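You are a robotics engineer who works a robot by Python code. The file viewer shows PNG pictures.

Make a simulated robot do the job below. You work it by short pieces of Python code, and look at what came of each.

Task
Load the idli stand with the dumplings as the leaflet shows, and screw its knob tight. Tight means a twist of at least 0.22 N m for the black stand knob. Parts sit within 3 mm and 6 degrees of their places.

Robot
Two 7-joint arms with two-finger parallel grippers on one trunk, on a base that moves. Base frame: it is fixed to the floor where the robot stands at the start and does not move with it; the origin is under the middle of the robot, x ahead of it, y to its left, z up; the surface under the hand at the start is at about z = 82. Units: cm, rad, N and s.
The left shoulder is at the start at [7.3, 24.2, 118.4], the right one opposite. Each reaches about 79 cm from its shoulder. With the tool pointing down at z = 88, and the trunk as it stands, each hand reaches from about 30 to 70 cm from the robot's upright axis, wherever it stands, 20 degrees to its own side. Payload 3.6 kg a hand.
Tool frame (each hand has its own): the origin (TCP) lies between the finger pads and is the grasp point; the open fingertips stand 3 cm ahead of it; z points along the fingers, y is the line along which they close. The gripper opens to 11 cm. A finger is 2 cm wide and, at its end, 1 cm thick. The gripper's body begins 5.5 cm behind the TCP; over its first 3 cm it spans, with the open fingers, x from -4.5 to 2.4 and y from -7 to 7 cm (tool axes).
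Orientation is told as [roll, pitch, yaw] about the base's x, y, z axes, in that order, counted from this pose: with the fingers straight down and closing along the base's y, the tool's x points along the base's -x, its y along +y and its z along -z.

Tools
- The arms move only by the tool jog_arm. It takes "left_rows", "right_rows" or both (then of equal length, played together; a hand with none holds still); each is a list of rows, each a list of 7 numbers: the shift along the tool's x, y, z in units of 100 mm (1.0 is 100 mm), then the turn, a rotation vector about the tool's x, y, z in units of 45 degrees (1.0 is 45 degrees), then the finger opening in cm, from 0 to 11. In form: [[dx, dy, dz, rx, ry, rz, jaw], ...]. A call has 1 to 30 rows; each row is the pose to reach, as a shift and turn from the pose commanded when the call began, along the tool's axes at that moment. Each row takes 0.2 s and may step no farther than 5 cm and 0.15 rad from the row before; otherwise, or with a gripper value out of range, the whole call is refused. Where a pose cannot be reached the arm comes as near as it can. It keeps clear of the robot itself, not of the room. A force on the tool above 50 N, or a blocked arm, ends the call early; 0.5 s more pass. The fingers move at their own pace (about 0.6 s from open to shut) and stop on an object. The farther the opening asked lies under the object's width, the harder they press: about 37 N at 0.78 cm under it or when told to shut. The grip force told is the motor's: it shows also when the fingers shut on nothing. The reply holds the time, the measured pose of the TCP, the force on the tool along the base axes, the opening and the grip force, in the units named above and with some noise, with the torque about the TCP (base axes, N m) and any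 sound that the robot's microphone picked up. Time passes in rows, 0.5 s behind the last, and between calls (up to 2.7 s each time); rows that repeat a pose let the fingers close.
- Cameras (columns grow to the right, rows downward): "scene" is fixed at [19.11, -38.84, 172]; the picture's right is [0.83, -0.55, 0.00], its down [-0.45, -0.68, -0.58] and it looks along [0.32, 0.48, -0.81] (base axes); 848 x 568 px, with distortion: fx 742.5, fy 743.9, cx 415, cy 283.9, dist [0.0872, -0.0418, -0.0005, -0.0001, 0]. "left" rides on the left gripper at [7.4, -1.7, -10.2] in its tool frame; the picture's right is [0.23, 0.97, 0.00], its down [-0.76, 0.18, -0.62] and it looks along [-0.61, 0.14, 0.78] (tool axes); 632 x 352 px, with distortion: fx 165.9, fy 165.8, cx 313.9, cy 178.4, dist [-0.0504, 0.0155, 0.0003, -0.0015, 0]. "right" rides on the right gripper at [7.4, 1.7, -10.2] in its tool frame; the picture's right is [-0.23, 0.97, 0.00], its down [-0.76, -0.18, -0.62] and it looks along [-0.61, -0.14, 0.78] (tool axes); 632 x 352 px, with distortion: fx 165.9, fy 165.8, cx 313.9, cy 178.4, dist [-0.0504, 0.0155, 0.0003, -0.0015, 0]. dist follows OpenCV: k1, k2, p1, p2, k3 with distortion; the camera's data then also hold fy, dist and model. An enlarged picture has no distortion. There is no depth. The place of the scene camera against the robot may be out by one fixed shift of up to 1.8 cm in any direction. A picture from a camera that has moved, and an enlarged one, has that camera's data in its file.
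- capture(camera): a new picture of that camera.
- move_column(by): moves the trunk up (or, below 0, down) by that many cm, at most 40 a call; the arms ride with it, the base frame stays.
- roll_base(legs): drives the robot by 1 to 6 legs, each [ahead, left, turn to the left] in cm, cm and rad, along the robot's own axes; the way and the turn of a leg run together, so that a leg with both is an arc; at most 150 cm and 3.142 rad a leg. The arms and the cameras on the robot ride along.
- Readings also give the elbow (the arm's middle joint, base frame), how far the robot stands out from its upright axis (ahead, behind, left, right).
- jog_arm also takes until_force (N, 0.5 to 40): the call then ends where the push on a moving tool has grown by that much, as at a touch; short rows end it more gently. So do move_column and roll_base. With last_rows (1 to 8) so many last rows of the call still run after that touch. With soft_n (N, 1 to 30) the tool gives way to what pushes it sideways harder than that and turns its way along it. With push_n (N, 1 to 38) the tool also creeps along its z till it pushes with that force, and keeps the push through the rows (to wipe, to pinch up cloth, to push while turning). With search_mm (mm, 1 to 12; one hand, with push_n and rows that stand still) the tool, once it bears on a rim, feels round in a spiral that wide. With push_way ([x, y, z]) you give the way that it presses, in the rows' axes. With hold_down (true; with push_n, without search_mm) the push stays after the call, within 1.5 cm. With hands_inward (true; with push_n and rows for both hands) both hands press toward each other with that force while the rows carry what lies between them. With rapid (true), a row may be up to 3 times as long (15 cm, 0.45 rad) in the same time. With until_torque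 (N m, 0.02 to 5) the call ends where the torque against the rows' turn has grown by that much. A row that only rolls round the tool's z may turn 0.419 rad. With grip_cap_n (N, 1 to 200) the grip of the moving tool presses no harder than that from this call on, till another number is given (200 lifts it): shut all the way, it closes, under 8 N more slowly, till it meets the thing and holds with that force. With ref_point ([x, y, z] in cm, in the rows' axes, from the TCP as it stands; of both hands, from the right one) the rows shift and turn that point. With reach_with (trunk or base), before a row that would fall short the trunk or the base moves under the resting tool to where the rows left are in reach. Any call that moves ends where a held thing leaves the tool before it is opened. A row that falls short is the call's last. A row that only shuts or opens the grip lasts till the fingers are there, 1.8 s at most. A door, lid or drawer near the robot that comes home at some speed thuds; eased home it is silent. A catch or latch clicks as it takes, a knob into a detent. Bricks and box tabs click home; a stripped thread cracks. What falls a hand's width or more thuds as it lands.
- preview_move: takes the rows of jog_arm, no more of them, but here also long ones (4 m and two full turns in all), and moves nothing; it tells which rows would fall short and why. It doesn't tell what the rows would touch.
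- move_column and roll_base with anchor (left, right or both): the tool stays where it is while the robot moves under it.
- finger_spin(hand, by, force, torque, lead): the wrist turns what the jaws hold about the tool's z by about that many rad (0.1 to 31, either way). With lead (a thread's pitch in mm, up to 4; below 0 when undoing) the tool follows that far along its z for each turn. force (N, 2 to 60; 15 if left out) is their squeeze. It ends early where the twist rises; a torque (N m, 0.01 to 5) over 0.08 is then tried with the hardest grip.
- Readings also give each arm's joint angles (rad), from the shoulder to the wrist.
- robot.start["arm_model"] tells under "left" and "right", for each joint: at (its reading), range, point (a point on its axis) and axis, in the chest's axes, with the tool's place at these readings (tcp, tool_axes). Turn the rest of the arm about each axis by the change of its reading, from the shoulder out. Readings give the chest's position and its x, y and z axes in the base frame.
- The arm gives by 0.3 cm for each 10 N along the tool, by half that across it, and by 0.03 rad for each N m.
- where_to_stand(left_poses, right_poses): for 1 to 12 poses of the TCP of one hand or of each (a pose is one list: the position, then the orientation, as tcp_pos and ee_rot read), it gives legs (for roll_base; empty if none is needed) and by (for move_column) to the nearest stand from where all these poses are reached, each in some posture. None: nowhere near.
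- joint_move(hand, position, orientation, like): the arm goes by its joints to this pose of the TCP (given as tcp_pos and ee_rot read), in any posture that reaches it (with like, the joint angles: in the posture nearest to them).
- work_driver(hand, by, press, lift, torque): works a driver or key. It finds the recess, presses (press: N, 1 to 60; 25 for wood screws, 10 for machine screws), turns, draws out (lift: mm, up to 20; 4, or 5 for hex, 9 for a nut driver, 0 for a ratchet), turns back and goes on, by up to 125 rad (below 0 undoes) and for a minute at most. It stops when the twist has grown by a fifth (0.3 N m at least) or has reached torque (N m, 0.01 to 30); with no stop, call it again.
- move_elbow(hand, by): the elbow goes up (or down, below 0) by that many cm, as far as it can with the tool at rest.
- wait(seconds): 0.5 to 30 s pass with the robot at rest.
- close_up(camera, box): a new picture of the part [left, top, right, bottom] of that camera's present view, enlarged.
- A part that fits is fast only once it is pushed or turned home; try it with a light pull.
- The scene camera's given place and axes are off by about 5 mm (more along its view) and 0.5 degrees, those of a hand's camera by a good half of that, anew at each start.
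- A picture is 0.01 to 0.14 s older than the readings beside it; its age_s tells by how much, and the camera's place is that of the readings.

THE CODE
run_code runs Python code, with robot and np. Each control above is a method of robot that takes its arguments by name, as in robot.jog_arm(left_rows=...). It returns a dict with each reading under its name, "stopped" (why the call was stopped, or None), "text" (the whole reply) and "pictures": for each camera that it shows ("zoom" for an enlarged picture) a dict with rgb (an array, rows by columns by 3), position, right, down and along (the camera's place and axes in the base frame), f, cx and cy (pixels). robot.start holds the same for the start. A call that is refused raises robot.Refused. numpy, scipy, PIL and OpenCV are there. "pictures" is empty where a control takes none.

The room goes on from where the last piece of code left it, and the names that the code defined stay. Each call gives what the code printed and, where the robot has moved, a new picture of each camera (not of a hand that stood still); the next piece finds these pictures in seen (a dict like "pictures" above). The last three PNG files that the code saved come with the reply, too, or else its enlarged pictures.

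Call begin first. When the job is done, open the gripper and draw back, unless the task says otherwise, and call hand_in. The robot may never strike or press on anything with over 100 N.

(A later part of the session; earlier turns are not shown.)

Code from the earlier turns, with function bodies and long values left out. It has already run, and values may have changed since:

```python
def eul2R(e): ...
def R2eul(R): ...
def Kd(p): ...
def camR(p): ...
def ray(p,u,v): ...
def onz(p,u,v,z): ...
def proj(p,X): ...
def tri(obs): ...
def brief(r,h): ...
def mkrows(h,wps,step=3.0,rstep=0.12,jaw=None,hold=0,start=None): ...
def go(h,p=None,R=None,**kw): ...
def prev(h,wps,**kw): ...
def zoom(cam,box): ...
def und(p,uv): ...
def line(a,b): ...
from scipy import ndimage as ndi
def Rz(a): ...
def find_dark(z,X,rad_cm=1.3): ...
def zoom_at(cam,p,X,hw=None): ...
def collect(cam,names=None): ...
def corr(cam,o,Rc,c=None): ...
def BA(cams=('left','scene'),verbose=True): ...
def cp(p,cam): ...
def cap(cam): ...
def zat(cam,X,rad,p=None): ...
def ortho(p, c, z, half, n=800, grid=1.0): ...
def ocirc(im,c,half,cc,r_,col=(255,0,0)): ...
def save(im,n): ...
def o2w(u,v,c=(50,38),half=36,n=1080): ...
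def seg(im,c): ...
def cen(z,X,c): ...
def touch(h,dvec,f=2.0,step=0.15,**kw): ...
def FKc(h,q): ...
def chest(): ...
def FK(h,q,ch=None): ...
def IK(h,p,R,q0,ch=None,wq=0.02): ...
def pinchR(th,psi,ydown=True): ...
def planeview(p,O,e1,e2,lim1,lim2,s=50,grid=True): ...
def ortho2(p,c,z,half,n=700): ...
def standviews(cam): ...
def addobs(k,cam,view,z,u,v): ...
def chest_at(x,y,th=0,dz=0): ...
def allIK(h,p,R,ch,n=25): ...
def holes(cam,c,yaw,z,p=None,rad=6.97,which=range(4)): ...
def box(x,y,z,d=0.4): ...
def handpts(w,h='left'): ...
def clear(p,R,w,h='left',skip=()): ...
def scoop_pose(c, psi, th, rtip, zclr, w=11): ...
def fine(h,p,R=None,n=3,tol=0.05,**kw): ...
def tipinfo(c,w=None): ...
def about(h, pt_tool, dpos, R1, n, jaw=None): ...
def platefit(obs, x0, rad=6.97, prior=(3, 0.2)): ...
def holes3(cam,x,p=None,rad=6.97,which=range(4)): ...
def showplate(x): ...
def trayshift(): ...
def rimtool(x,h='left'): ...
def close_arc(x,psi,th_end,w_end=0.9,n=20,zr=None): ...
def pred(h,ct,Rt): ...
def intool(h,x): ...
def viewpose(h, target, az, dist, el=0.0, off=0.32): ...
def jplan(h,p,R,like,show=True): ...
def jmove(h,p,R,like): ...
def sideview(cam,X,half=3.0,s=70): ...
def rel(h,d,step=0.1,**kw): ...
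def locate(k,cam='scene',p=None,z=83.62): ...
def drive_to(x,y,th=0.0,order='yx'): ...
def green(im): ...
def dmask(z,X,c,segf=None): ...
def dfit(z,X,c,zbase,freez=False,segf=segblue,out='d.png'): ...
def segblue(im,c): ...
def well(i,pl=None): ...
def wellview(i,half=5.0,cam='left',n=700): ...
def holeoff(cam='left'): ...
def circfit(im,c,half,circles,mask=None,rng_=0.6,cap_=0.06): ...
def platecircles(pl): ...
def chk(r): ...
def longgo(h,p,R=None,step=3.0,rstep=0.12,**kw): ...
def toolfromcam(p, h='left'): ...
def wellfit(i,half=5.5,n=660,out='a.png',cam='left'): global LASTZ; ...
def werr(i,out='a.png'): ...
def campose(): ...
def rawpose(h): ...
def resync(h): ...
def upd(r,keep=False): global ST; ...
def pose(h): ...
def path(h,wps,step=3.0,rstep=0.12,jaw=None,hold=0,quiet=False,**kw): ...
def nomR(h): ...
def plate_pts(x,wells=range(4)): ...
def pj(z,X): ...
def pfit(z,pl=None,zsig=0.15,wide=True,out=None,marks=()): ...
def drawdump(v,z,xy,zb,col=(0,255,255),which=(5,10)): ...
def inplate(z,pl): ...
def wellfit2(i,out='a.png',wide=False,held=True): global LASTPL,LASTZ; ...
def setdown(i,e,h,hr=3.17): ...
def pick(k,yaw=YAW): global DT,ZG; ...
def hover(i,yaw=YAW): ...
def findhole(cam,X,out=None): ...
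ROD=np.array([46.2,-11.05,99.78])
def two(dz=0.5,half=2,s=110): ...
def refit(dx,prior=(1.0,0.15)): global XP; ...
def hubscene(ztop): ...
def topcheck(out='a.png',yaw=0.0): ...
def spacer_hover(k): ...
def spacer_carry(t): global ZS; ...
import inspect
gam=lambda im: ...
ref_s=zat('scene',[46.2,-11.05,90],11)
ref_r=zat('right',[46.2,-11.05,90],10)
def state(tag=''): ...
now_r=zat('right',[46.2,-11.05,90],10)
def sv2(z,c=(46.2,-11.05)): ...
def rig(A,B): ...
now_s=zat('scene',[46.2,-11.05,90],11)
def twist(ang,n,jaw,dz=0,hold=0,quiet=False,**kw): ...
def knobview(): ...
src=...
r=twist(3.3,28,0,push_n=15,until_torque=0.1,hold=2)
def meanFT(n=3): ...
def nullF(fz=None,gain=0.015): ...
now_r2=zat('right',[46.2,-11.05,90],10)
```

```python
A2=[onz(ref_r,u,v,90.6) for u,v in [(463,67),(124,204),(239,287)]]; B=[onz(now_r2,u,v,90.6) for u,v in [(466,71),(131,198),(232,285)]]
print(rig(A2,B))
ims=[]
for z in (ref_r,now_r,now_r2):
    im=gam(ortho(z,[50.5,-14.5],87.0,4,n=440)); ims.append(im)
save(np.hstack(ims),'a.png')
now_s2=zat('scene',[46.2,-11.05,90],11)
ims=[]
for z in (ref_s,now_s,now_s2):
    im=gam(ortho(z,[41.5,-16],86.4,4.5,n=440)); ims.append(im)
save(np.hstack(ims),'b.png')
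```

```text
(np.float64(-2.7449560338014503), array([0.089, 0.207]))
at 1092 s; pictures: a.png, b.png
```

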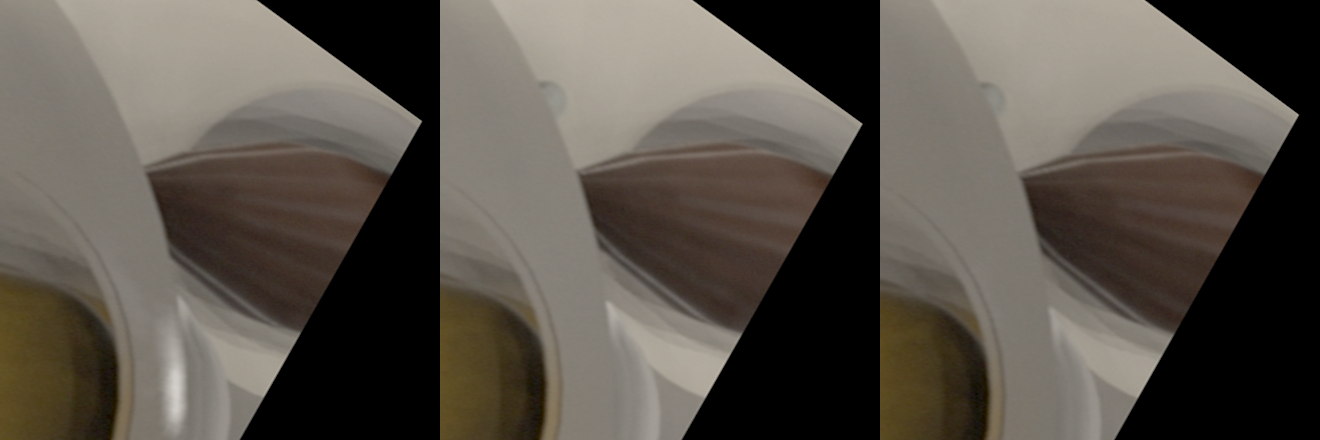

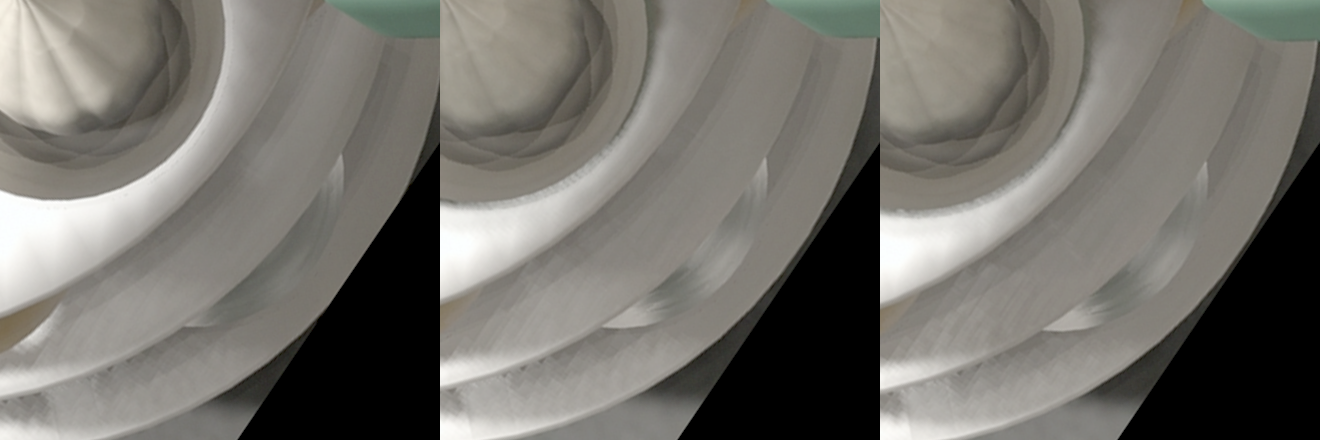

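```python
def p3():
    z=zat('scene',[46.2,-11.05,93],11); pl,sc,v=pfit(z,dict(c=np.array([46.19,-11.07]),z=95.70,yaw=P3Y[0]),zsig=0.05); P3Y[0]=pl['yaw']; print('   plate3',pl['c'].round(2),round(pl['z'],2),round(np.degrees(pl['yaw']),2),round(sc)); return np.degrees(pl['yaw'])
P3Y=[0.01]
a0=p3()
for st in (0.03,0.03,0.06,0.1):
    r=twist(st,3,0,hold=2,quiet=True); print('step',st,r['left_ee_rot'][2],r['left_mean force'],r['left_torque'],r['stopped'])
    a=p3()
    if abs(a-a0)>1.0 or r['left_torque'][2]>0.12: break
save(gam(sideview('right',ROD+[0,0,-1.0],1.2,230)),'b.png')
```

```text
plate3 [ 46.16 -11.09] 95.73 0.43 474
step 0.03 -2.22 [4.82, 1.62, 14.48] [-0.05, -0.12, 0.05] None
   plate3 [ 46.15 -11.1 ] 95.73 0.07 475
step 0.03 -2.245 [2.45, 3.97, 14.81] [-0.03, -0.13, 0.05] None
   plate3 [ 46.15 -11.1 ] 95.74 -0.25 475
step 0.06 -2.305 [1.96, 1.53, 14.61] [0.12, 0.06, 0.03] None
   plate3 [ 46.17 -11.09] 95.71 -0.68 474
right picture right = [ 0.995 -0.098  0.   ]
at 1096 s; pictures: scene, left, b.png
```

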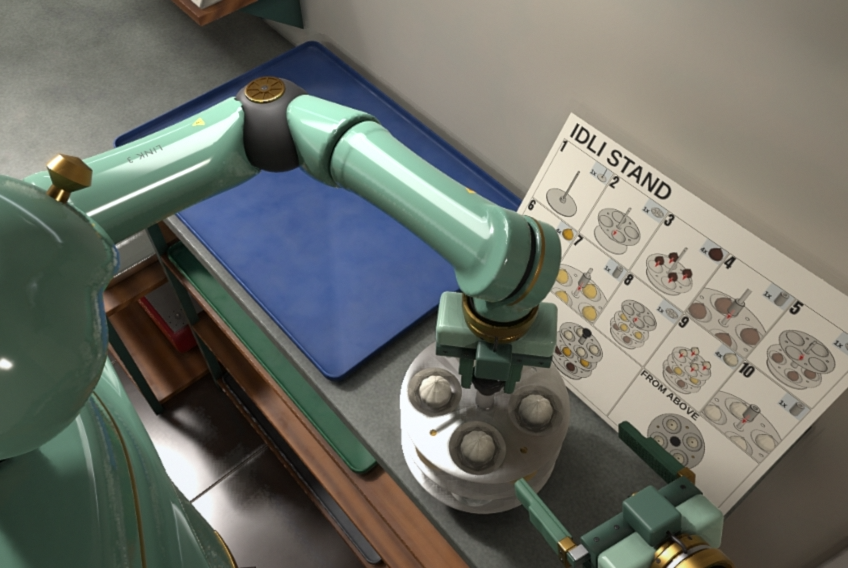

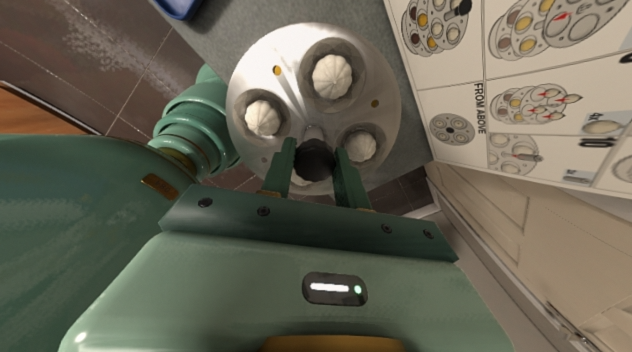

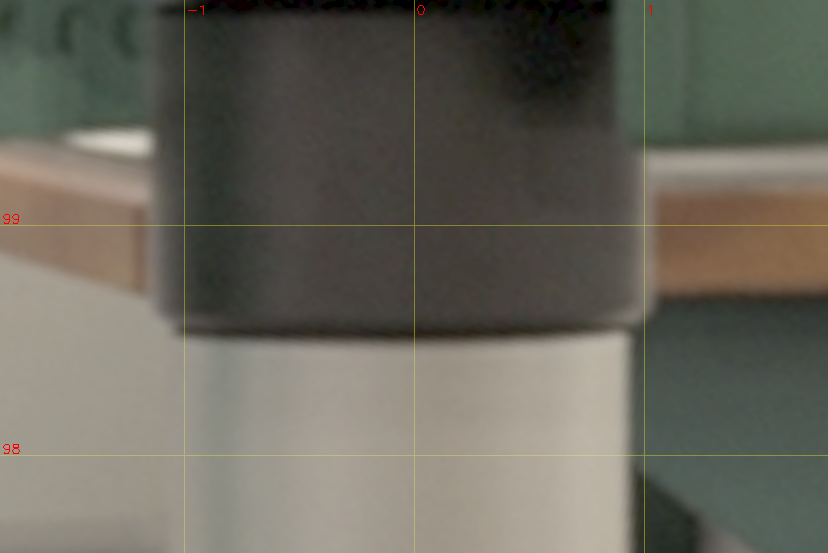

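```python
def p2(show=None,z=None):
    z=z or zat('right',[46.2,-11.05,90],10)
    pl,sc,v=pfit(z,dict(c=np.array([46.3,-10.9]),z=90.62,yaw=P2Y[0]),zsig=0.05); print('   plate2',pl['c'].round(2),round(pl['z'],2),round(np.degrees(pl['yaw']),2),round(sc))
    if show: save(v,show)
    return v
P2Y=[np.radians(-43)]
vs=[p2(z=z) for z in (ref_r,now_r,now_r2)]; vs.append(p2())
save(np.vstack([np.hstack(vs[:2]),np.hstack(vs[2:])]),'a.png')
meanFT(4); p3(); p2()
```

```text
plate2 [ 46.04 -11.25] 90.78 -40.92 501
   plate2 [ 46.21 -11.09] 90.77 -43.64 516
   plate2 [ 46.16 -11.04] 90.77 -44.13 503
   plate2 [ 46.15 -11.05] 90.77 -44.8 505
F [ 2.2   1.36 14.68] T [0.108 0.053 0.05 ] Tz each [0.05 0.08 0.04 0.03] yaw -2.305
   plate3 [ 46.15 -11.1 ] 95.73 -0.73 474
   plate2 [ 46.16 -11.05] 90.77 -44.83 506
at 1098 s; pictures: scene, a.png
```

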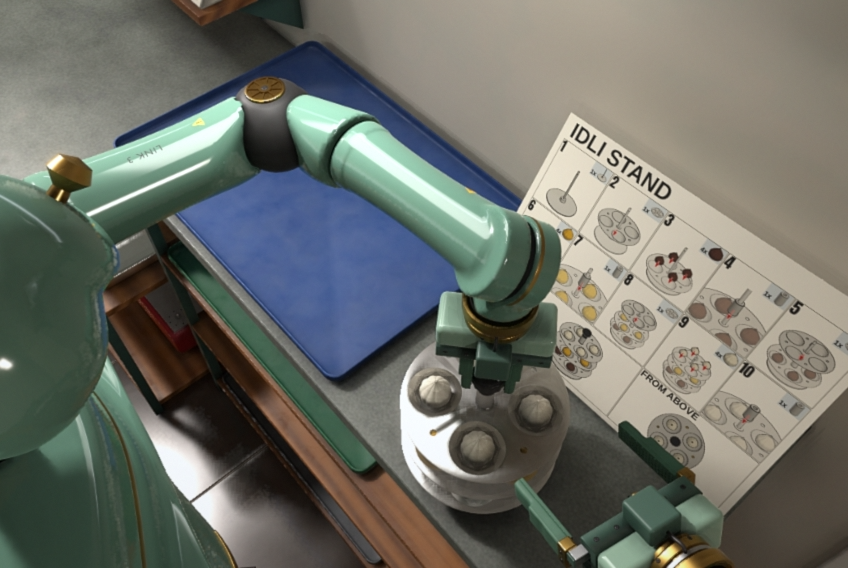

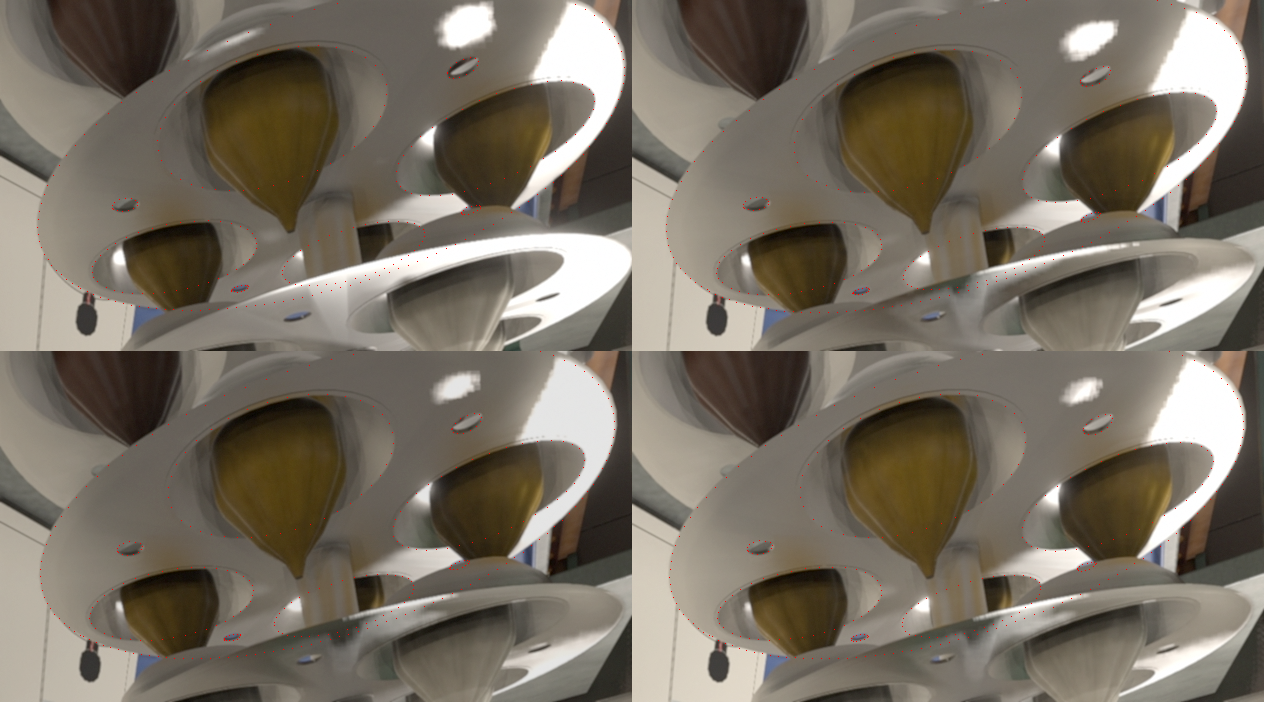

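```python
def p1(z=None,show=None):
    z=z or zat('scene',[41,-16,86],6)
    im=ortho(z,[41.5,-16],86.4,4.5,n=600); L=np.log(im.astype(float).mean(2)+8); gy,gx=np.gradient(ndi.gaussian_filter(L,1.5)); s=600/9
    c=np.array(P1C[0]); best=[]
    for y in np.arange(-8,10,0.1):
        a0=np.radians(y+225); cc=c+5.65*np.array([np.cos(a0),np.sin(a0)]); a=a0+np.linspace(-0.5,0.75,60)
        for rr in np.arange(2.9,3.15,0.02):
            q=[299.5-(cc[0]+rr*np.cos(a)-41.5)*s,299.5-(cc[1]+rr*np.sin(a)+16)*s]
            v=np.abs(ndi.map_coordinates(gy,q,order=1)*np.cos(a)+ndi.map_coordinates(gx,q,order=1)*np.sin(a)); best.append((np.tanh(v/0.03).sum(),y,rr))
    b=max(best); print('   plate1',np.round(b,2))
    a0=np.radians(b[1]+225); ocirc(im,[41.5,-16],4.5,c+5.65*np.array([np.cos(a0),np.sin(a0)]),b[2]); return gam(im)
P1C=[[46.086,-11.205]]; v=[p1(ref_s)]
P1C=[[46.22,-11.06]]; v+=[p1(now_s),p1()]
r=twist(-0.10,18,0,hold=2,quiet=True); print(r['left_ee_rot'][2],r['left_mean force'],r['left_torque'],r['stopped'])
p3();p2();p1(); save(np.hstack(v),'a.png')
```

```text
plate1 [30.67  4.    3.06]
   plate1 [36.41  1.6   3.02]
   plate1 [36.05  1.    3.08]
-2.218 [4.26, 0.23, 14.33] [-0.08, -0.09, -0.01] None
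   plate3 [ 46.15 -11.1 ] 95.73 0.73 472
   plate2 [ 46.14 -11.05] 90.77 -43.97 499
   plate1 [35.13  1.    3.1 ]
at 1102 s; pictures: scene, left, a.png
```

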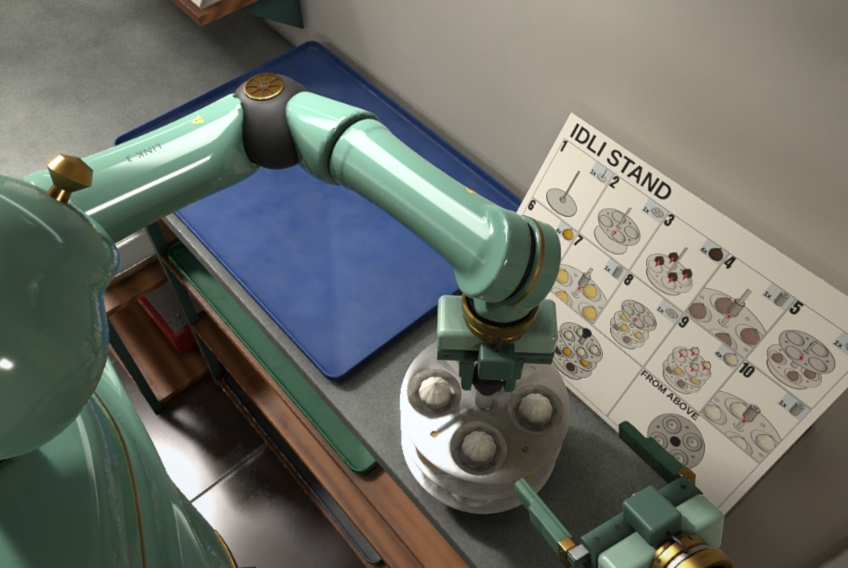

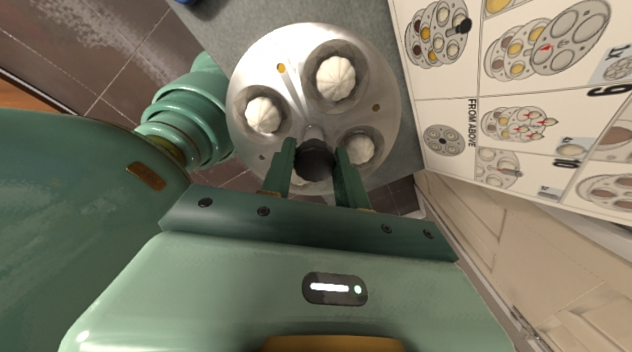

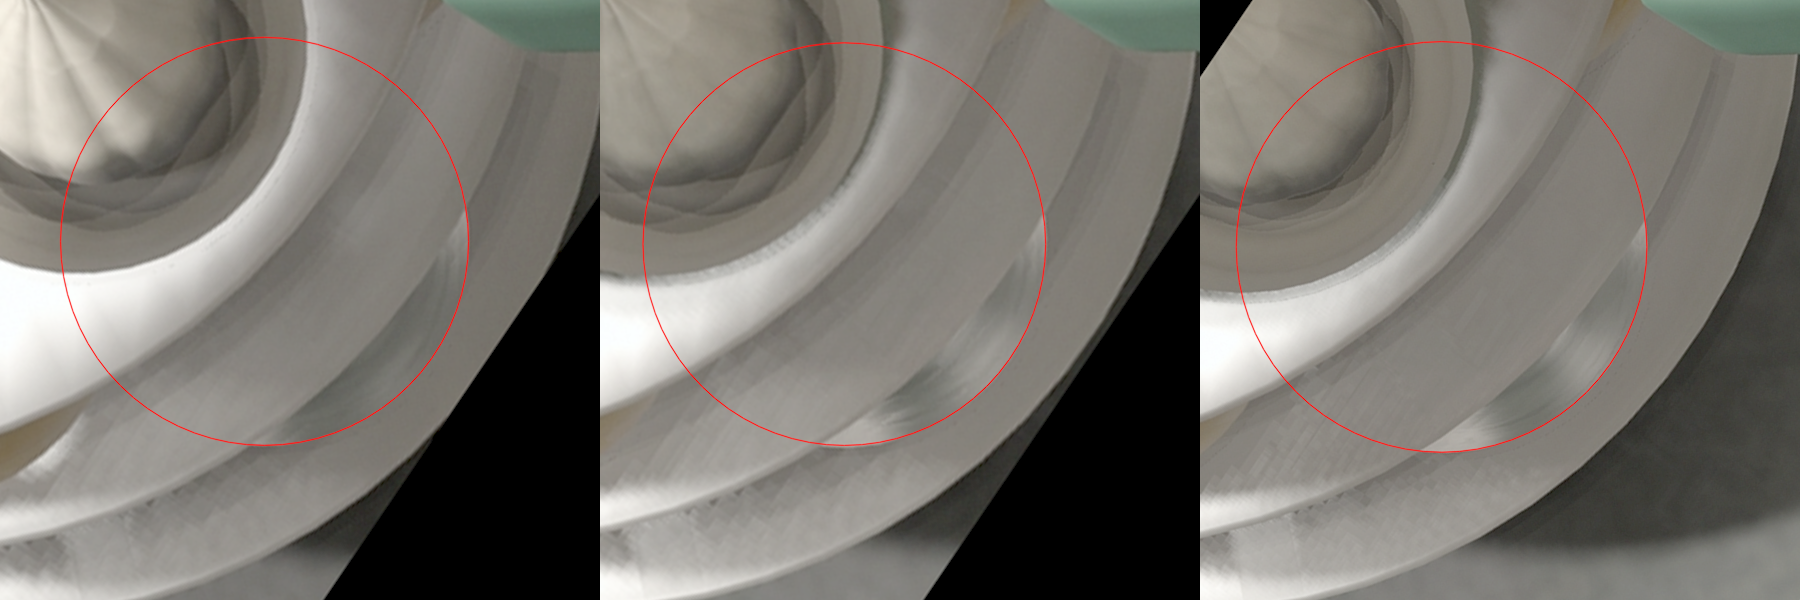

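```python
nullF(fz=16)
for k in range(3):
    r=twist(0.25,4,0,dz=0.005,hold=2,quiet=True,until_torque=0.1); print('step',r['left_ee_rot'][2],r['left_wrist_force'],r['left_torque'],r['stopped'])
    F,T=meanFT(2); a=p3(); p2(); p1()
    if a<-2.0 or T[2]>0.1 or r['stopped']: break
save(gam(sideview('right',ROD+[0,0,-1.0],1.2,230)),'b.png')
```

```text
F [ 3.9   0.02 14.4 ] T [-0.04  -0.085 -0.025] Tz each [-0.03 -0.02] yaw -2.216
F [ 1.03  0.42 16.68] T [-0.03  -0.06   0.005] Tz each [0.   0.01] yaw -2.216
step -2.44 [-1.2, 0.7, 0.8] [-0.02, -0.03, -0.03] stopped in row 5 (left hand): the torque grew by the amount asked; the commanded pose is now the measured one
F [-1.14  0.45  1.04] T [ 0.01  0.02 -0.05] Tz each [-0.05 -0.05] yaw -2.44
   plate3 [ 46.16 -11.1 ] 95.72 -0.09 500
   plate2 [ 46.14 -11.04] 90.77 -44.53 505
   plate1 [36.2  1.   3.1]
right picture right = [ 0.995 -0.096  0.   ]
at 1108 s; pictures: scene, left, b.png
```

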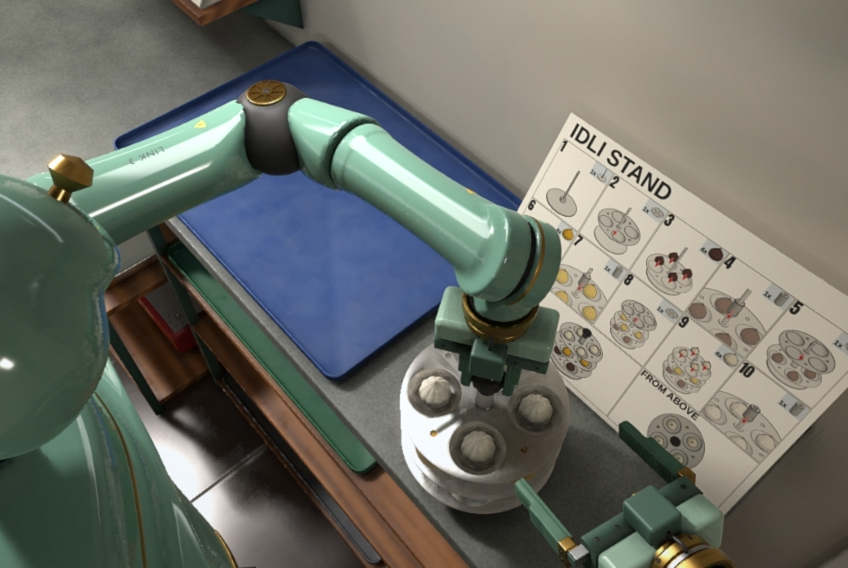

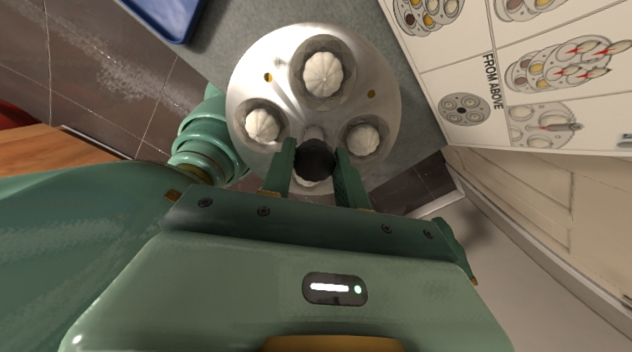

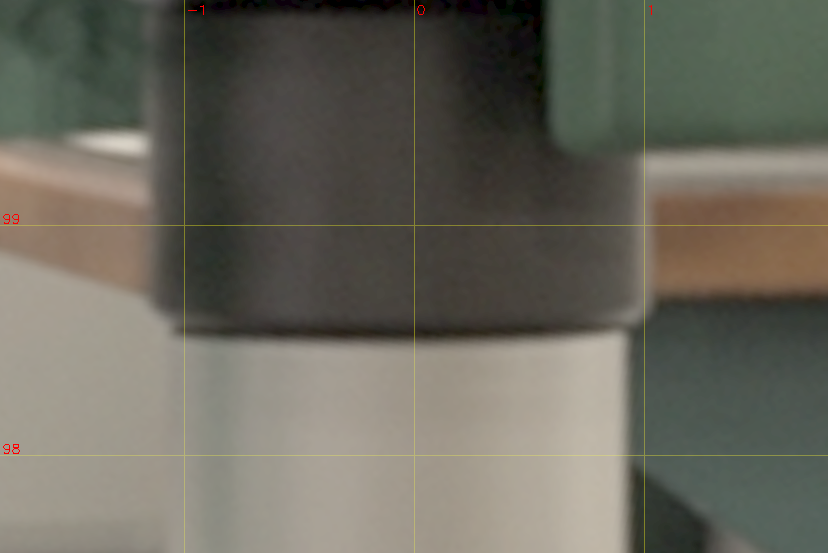

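```python
r=twist(0,7,0,push_n=17)
r=twist(-0.22,28,0,hold=2,quiet=True); print(r['left_ee_rot'][2],r['left_mean force'],r['left_torque'],r['stopped'])
p3();p2();p1();meanFT(2)
```

```text
t 1109.3 left pos [46.3, -10.93, 102.28] rot [0.006, 0.002, -2.44] F [-0.7, 1.6, 17.4] T [0.1, 0.06, -0.03] w 3.44 gf 21.5 stop None
   >> ["left joints allow a turn about the tool's z of: [3.142, -4.014]"]
-2.223 [1.33, 0.47, 16.64] [0.07, 0.13, -0.03] None
   plate3 [ 46.15 -11.1 ] 95.71 2.74 467
   plate2 [ 46.14 -11.06] 90.78 -42.97 499
   plate1 [37.07  1.4   3.1 ]
F [ 1.38  0.11 16.45] T [ 0.08   0.105 -0.015] Tz each [-0.01 -0.02] yaw -2.223
at 1116 s; pictures: scene, left, 1491_zoom.png, 1493_zoom.png, 1495_zoom.png
```

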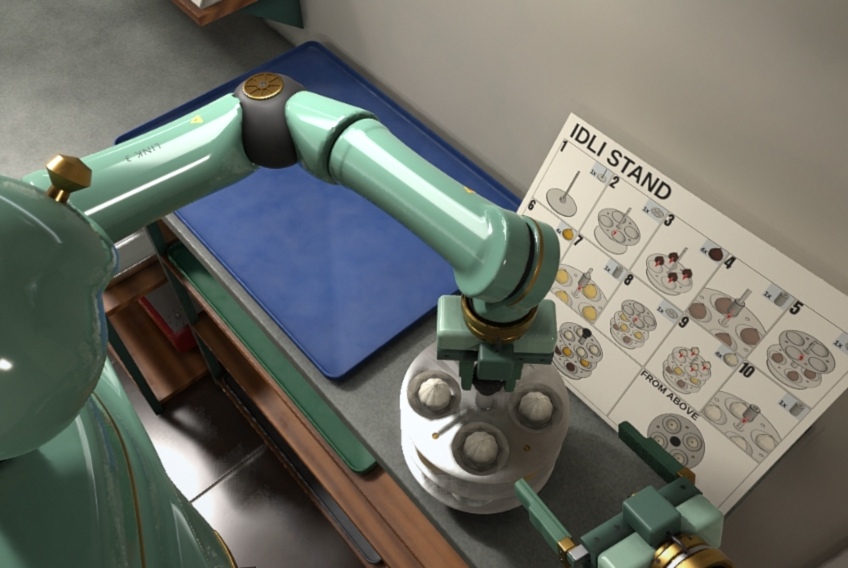

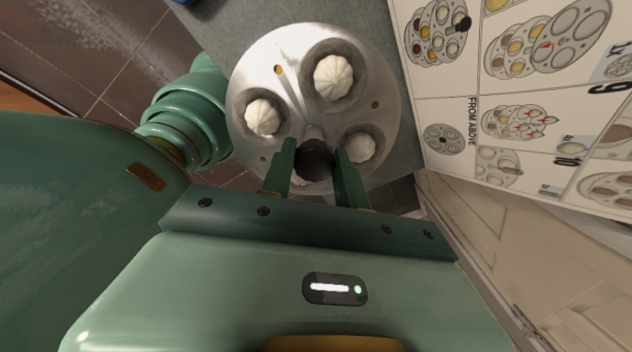

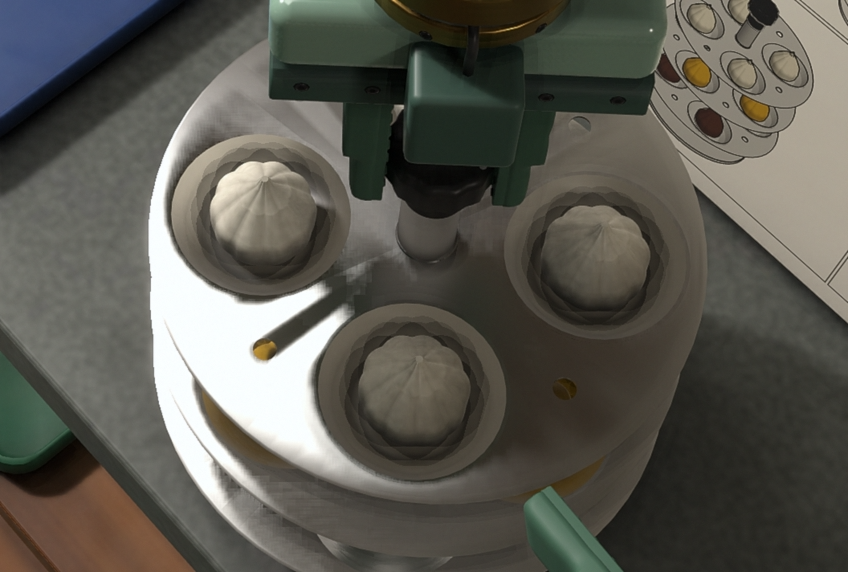

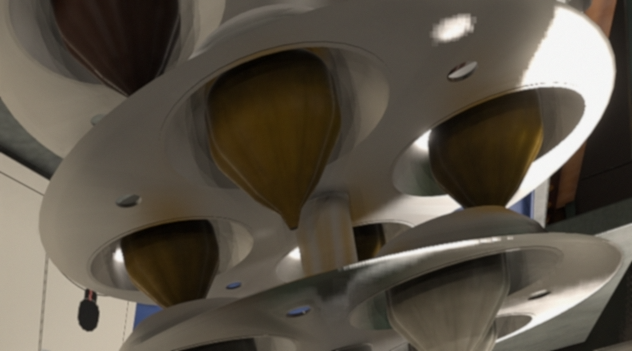

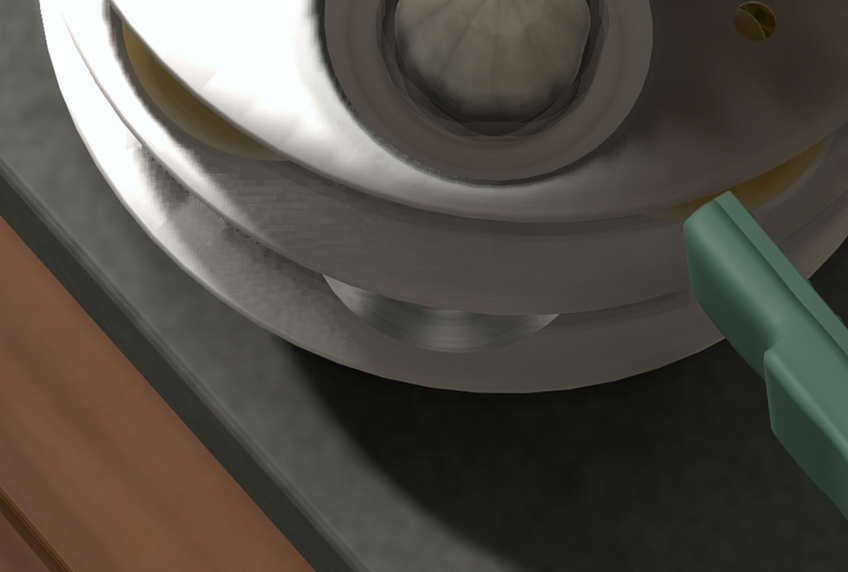

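```python
r=twist(0.22,2,0,dz=0.004,hold=2,quiet=True,until_torque=0.3); print('step',r['left_ee_rot'][2],r['left_wrist_force'],r['left_torque'],r['stopped'])
F,T=meanFT(3); p3()
for k in range(4):
    if T[2]>0.19 or r['stopped']: break
    r=twist(0.06,1,0,dz=0.001,hold=2,quiet=True,until_torque=0.25); print('step',r['left_ee_rot'][2],r['left_wrist_force'],r['left_torque'],r['stopped'])
    F,T=meanFT(3); a=p3()
    if a<-1.5: break
p2();save(p1(),'a.png')
```

```text
step -2.435 [2.5, 1.3, 14.3] [0.08, 0.09, 0.13] None
F [ 1.89  0.98 14.26] T [0.1   0.037 0.03 ] Tz each [0.04 0.   0.05] yaw -2.438
   plate3 [ 46.15 -11.1 ] 95.72 2.16 491
step -2.498 [0.3, 0.1, 16.1] [-0.06, -0.09, 0.05] None
F [ 0.76  0.51 16.69] T [-0.057 -0.057  0.043] Tz each [0.05 0.03 0.05] yaw -2.498
   plate3 [ 46.15 -11.1 ] 95.71 1.86 497
step -2.552 [-2.2, 3.1, 14.9] [-0.04, -0.03, 0.05] None
F [-1.79  2.22 15.66] T [-0.093 -0.037  0.03 ] Tz each [0.03 0.04 0.02] yaw -2.554
   plate3 [ 46.14 -11.12] 95.74 1.47 499
step -2.614 [0.4, -0.2, 15.8] [0.1, 0.09, 0.08] None
F [ 0.95 -0.27 15.81] T [0.097 0.073 0.043] Tz each [0.04 0.05 0.04] yaw -2.615
   plate3 [ 46.16 -11.1 ] 95.71 1.2 498
step -2.674 [-1.4, 1.3, 17.1] [-0.06, 0.02, 0.08] None
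F [-1.19  2.2  16.18] T [-0.057 -0.007  0.033] Tz each [0.04 0.05 0.01] yaw -2.676
   plate3 [ 46.14 -11.12] 95.73 0.89 495
   plate2 [ 46.15 -11.05] 90.76 -43.89 498
   plate1 [36.54  1.3   3.1 ]
at 1128 s; pictures: scene, left, a.png
```

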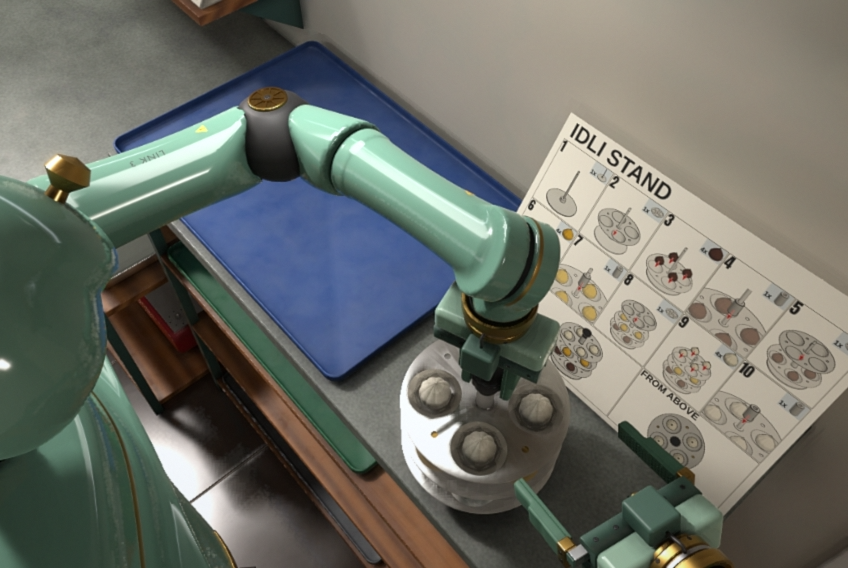

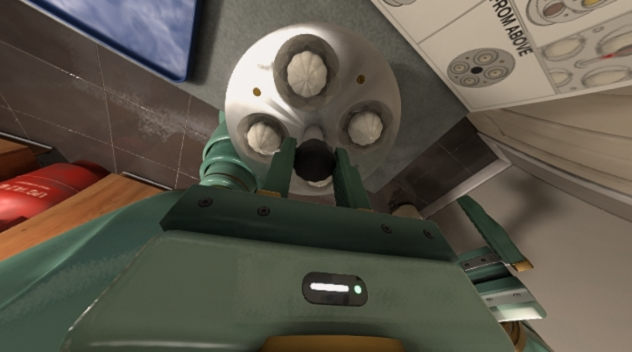

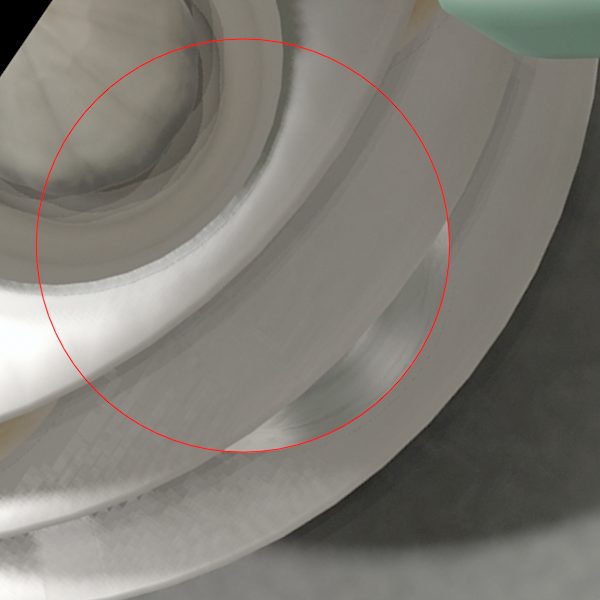

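```python
for k in range(4):
    r=twist(0.3,2,0,dz=0.006,hold=2,quiet=True,until_torque=0.25); print('step',r['left_ee_rot'][2],r['left_wrist_force'],r['left_torque'],r['left_grip_width'],r['stopped'],[l for l in r['text'].split('\n') if 'sound' in l or 'heard' in l])
    F,T=meanFT(3); a=p3()
    if a<-1.5 or T[2]>0.1 or r['stopped']: break
p2();p1(); save(gam(sideview('right',ROD+[0,0,-1.0],1.2,230)),'b.png')
```

```text
step -2.976 [1.0, 0.8, 13.8] [-0.03, -0.05, 0.04] 3.44 None []
F [ 1.08  0.09 13.8 ] T [-0.073 -0.003  0.033] Tz each [0.03 0.04 0.03] yaw -2.978
   plate3 [ 46.13 -11.12] 95.73 0.23 478
step 3.009 [1.3, 0.3, 12.3] [-0.06, 0.06, 0.09] 3.44 None []
F [ 0.7   0.52 13.77] T [-0.023 -0.003  0.047] Tz each [0.05 0.07 0.02] yaw 3.007
   plate3 [ 46.14 -11.12] 95.73 -0.55 489
step 2.706 [0.9, 0.3, 16.6] [-0.01, 0.0, 0.06] 3.44 None []
F [ 1.07 -0.04 16.5 ] T [ 0.03 -0.02  0.03] Tz each [0.01 0.01 0.07] yaw 2.706
   plate3 [ 46.13 -11.13] 95.75 -1.36 514
step 2.406 [-2.0, 0.5, 16.1] [0.0, 0.03, 0.09] 3.44 None []
F [-1.68  0.41 15.87] T [0.017 0.047 0.03 ] Tz each [0.02 0.04 0.03] yaw 2.406
   plate3 [ 46.13 -11.12] 95.76 -2.25 538
   plate2 [ 46.16 -11.04] 90.75 -45.64 474
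   plate1 [35.57  1.    3.1 ]
right picture right = [ 0.995 -0.1    0.   ]
at 1138 s; pictures: scene, left, b.png
```

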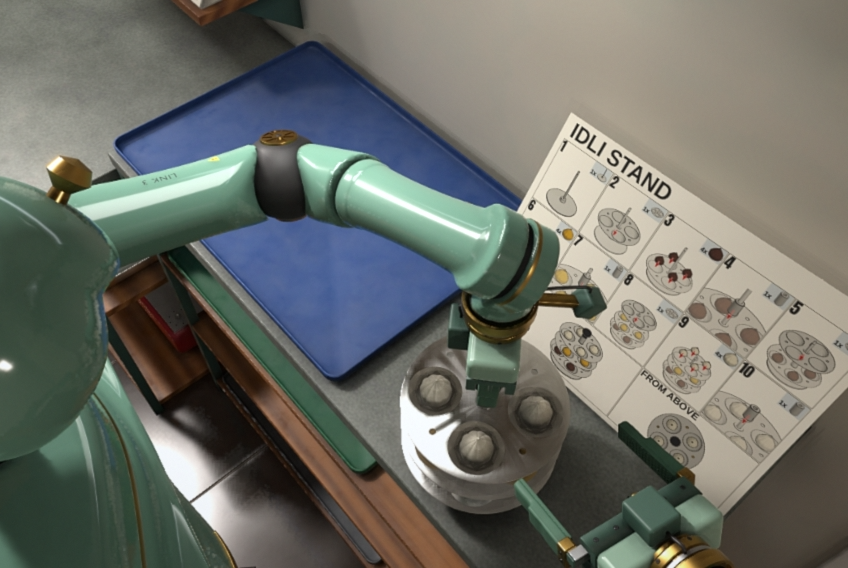

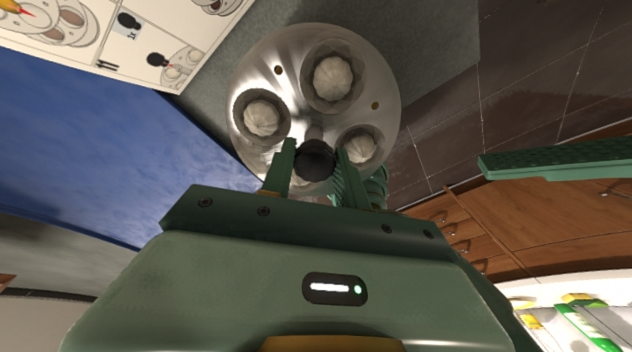

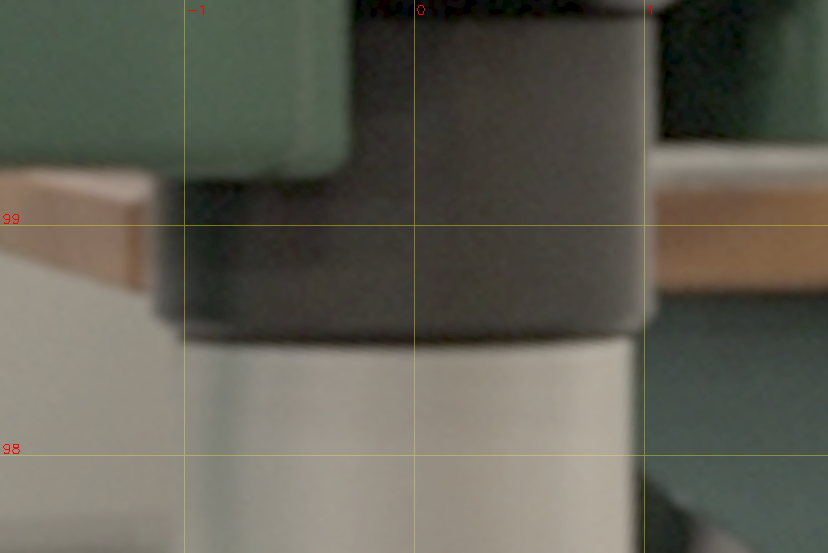

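```python
for k in range(2):
    r=twist(-0.2,28,0,dz=-0.004,hold=2,quiet=True); print(r['left_ee_rot'][2],r['left_mean force'],r['left_torque'],r['stopped'])
    a=p3()
p2();p1()
r=twist(0.4,1,0,hold=3,quiet=True); print('step',r['left_ee_rot'][2],r['left_wrist_force'],r['left_torque'],r['left_grip_width'],r['stopped'])
F,T=meanFT(3); a=p3(); p2(); save(p1(),'a.png')
```

```text
2.598 [-0.93, 1.94, 16.61] [0.02, 0.05, -0.06] None
   plate3 [ 46.12 -11.13] 95.76 2.71 527
2.795 [0.14, -1.87, 13.6] [-0.04, 0.01, -0.01] None
   plate3 [ 46.13 -11.12] 95.74 7.37 496
   plate2 [ 46.16 -11.05] 90.76 -40.37 494
   plate1 [38.49  1.9   3.1 ]
step 2.407 [0.7, -2.5, 14.0] [0.0, -0.05, 0.1] 3.44 None
F [ 0.31 -1.83 13.93] T [-0.04  -0.027  0.047] Tz each [0.03 0.09 0.02] yaw 2.405
   plate3 [ 46.14 -11.12] 95.73 6.69 529
   plate2 [ 46.16 -11.04] 90.75 -40.74 479
   plate1 [38.19  1.7   3.1 ]
at 1153 s; pictures: scene, a.png
```

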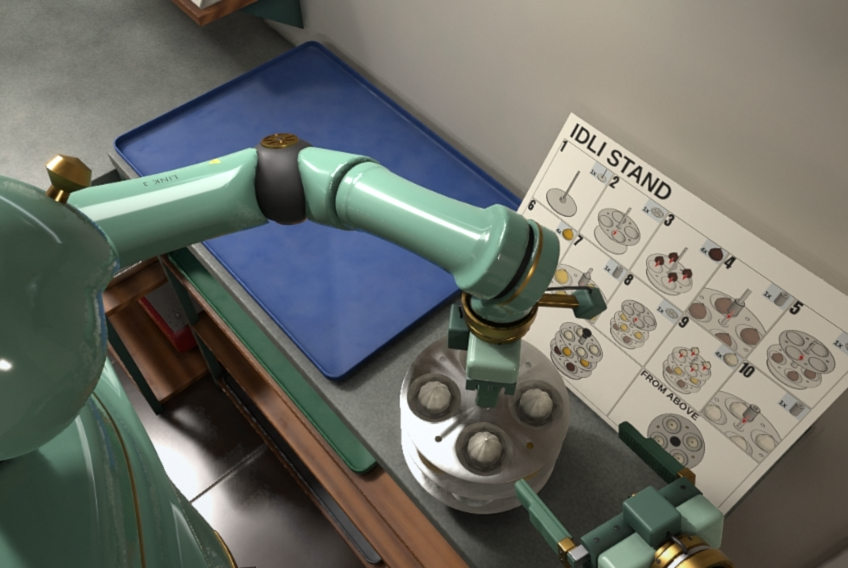

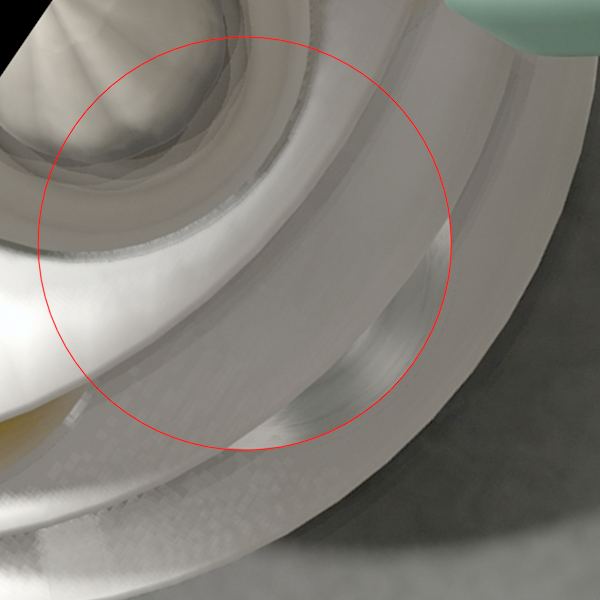

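```python
def snd(r): return [l for l in r['text'].split('\n') if not l.startswith(('time_s','left','right','trunk travel','robot x','stands out','chest ','at '))]
for k in range(4):
    r=twist(0.2,2,0,dz=0.004,hold=2,quiet=True,until_torque=0.3); print('step',r['left_ee_rot'][2],r['left_wrist_force'],r['left_torque'],r['left_grip_width'],r['stopped'],snd(r))
    F,T=meanFT(3); a=p3()
    if a<0 or T[2]>0.1 or r['stopped']: break
p2();p1(); print(r['text']); save(gam(sideview('right',ROD+[0,0,-1.0],1.2,230)),'b.png')
```

```text
step 2.206 [0.7, -0.4, 13.3] [-0.07, 0.01, 0.08] 3.44 None []
F [ 0.38 -1.62 13.85] T [-0.043  0.013  0.063] Tz each [0.08 0.04 0.07] yaw 2.206
   plate3 [ 46.13 -11.11] 95.73 5.68 539
step 2.009 [0.7, -1.7, 13.7] [-0.02, -0.02, 0.1] 3.44 None []
F [ 0.65 -1.48 13.9 ] T [-0.01  -0.023  0.043] Tz each [0.05 0.05 0.03] yaw 2.008
   plate3 [ 46.14 -11.1 ] 95.74 4.72 531
step 1.808 [1.3, 0.1, 14.6] [-0.02, 0.07, 0.09] 3.44 None []
F [ 1.22 -0.18 14.61] T [-0.023  0.067  0.06 ] Tz each [0.07 0.05 0.06] yaw 1.808
   plate3 [ 46.11 -11.11] 95.77 3.61 492
step 1.607 [-0.9, 1.4, 12.2] [0.05, 0.17, 0.09] 3.44 None []
F [-1.33  0.82 11.96] T [0.053 0.183 0.05 ] Tz each [0.04 0.05 0.06] yaw 1.606
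   plate3 [ 46.12 -11.11] 95.75 2.34 490
   plate2 [ 46.15 -11.04] 90.76 -43.17 456
   plate1 [36.57  1.2   3.1 ]
time_s: 1162.4
left_tcp_pos: [46.17, -11.06, 102.12]
left_ee_rot: [-0.005, 0.006, 1.607]
left_wrist_force: [-0.9, 1.4, 12.2]
left_mean force: [-1.09, 0.87, 11.44]
left_torque: [0.05, 0.17, 0.09]
left_grip_width: 3.44
left_grip_force: 22.2
left_joint angles: [1.484, 0.065, -1.178, 1.524, 2.262, -2.478, -2.339]
left_elbow: [37.83, 15.17, 111.88]
right_tcp_pos: [46.34, -25.87, 103.87]
right_ee_rot: [-0.013, -1.234, 1.497]
right_wrist_force: [0.8, 0.0, 0.2]
right_mean force: [-0.12, 0.09, 0.28]
right_torque: [-0.01, 0.02, 0.01]
right_grip_width: 10.99
right_grip_force: 0.0
right_joint angles: [1.194, 1.136, -1.173, 1.859, -0.929, 0.995, 1.581]
right_elbow: [20.38, -59.35, 111.3]
left joints allow a turn about the tool's z of: [0.873, -6.283]
trunk travel left (down, up): [-29.7, 46.6]
robot x, y, heading: [-0.35, -7.91, -0.004]
stands out: [53.9, 32.2, 30.7, 58.5]
chest position: [5.07, -7.99, 118.45]
chest axes: [[0.9888, -0.0092, -0.1491], [0.0094, 1.0, 0.0001], [0.1491, -0.0015, 0.9888]]
right picture right = [ 0.995 -0.098  0.   ]
at 1164 s; pictures: scene, left, b.png
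```

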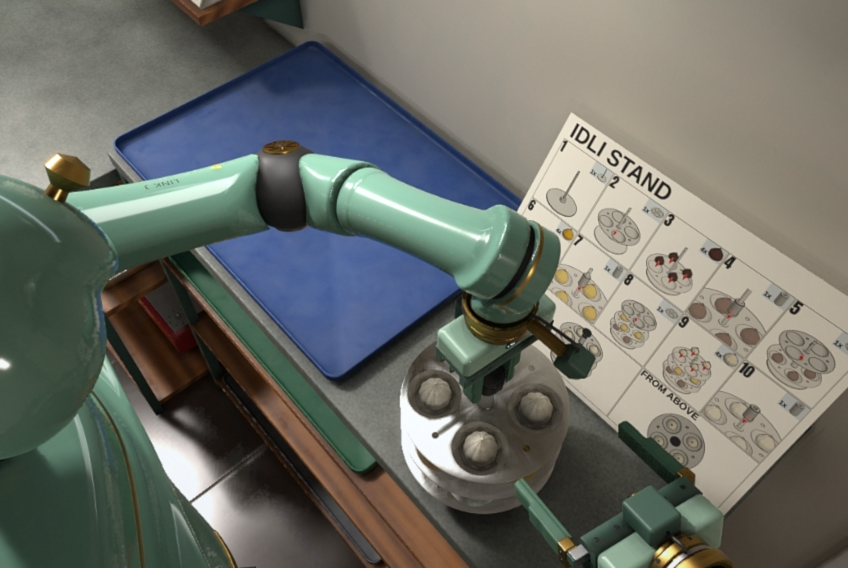

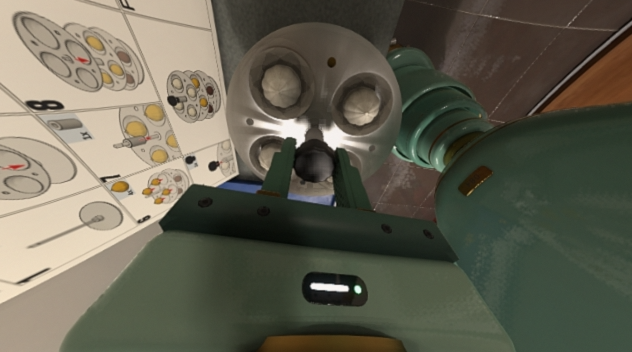

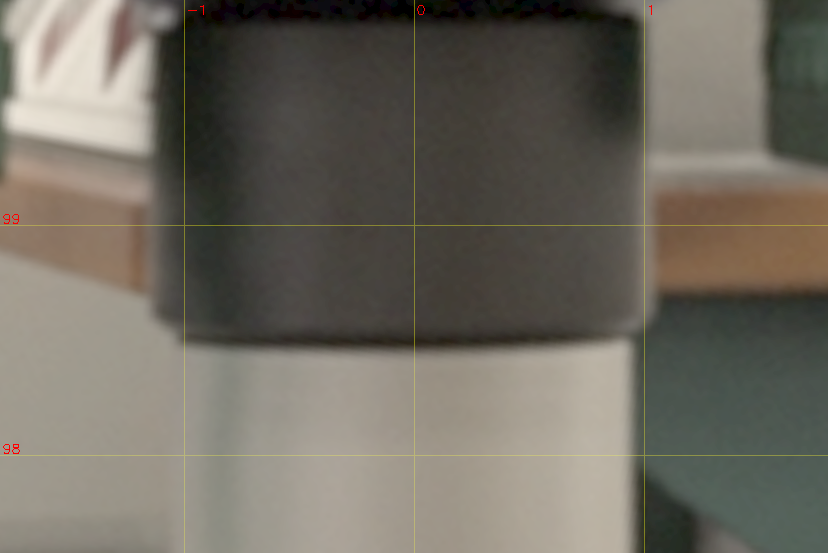

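```python
for k in range(3):
    r=twist(0.2,1,0,dz=0.03,hold=2,quiet=True,until_torque=0.35); print('step',r['left_ee_rot'][2],r['left_wrist_force'],r['left_torque'],r['left_grip_width'],r['stopped'],snd(r))
    F,T=meanFT(3); a=p3()
    if a<-1 or T[2]>0.1 or r['stopped']: break
p2();p1(); save(gam(sideview('right',ROD+[0,0,-1.0],1.2,230)),'b.png')
```

```text
step 1.407 [0.3, -3.1, 12.9] [0.04, 0.12, 0.1] 3.44 None []
F [ 1.19 -2.75 11.95] T [0.027 0.123 0.04 ] Tz each [0.04 0.03 0.05] yaw 1.405
   plate3 [ 46.12 -11.1 ] 95.74 1.38 468
step 1.207 [-2.0, 0.1, 15.3] [0.1, 0.08, 0.1] 3.44 None []
F [-2.    0.14 14.63] T [0.103 0.127 0.06 ] Tz each [0.07 0.05 0.06] yaw 1.205
   plate3 [ 46.14 -11.1 ] 95.75 0.14 454
step 1.005 [-1.7, -0.7, 14.6] [0.06, 0.1, 0.1] 3.44 None []
F [-1.98 -0.55 14.41] T [0.077 0.14  0.073] Tz each [0.08 0.08 0.06] yaw 1.005
   plate3 [ 46.16 -11.1 ] 95.74 -0.88 481
   plate2 [ 46.16 -11.05] 90.75 -44.91 446
   plate1 [35.03  1.    3.08]
right picture right = [ 0.995 -0.099  0.   ]
at 1172 s; pictures: scene, left, b.png
```

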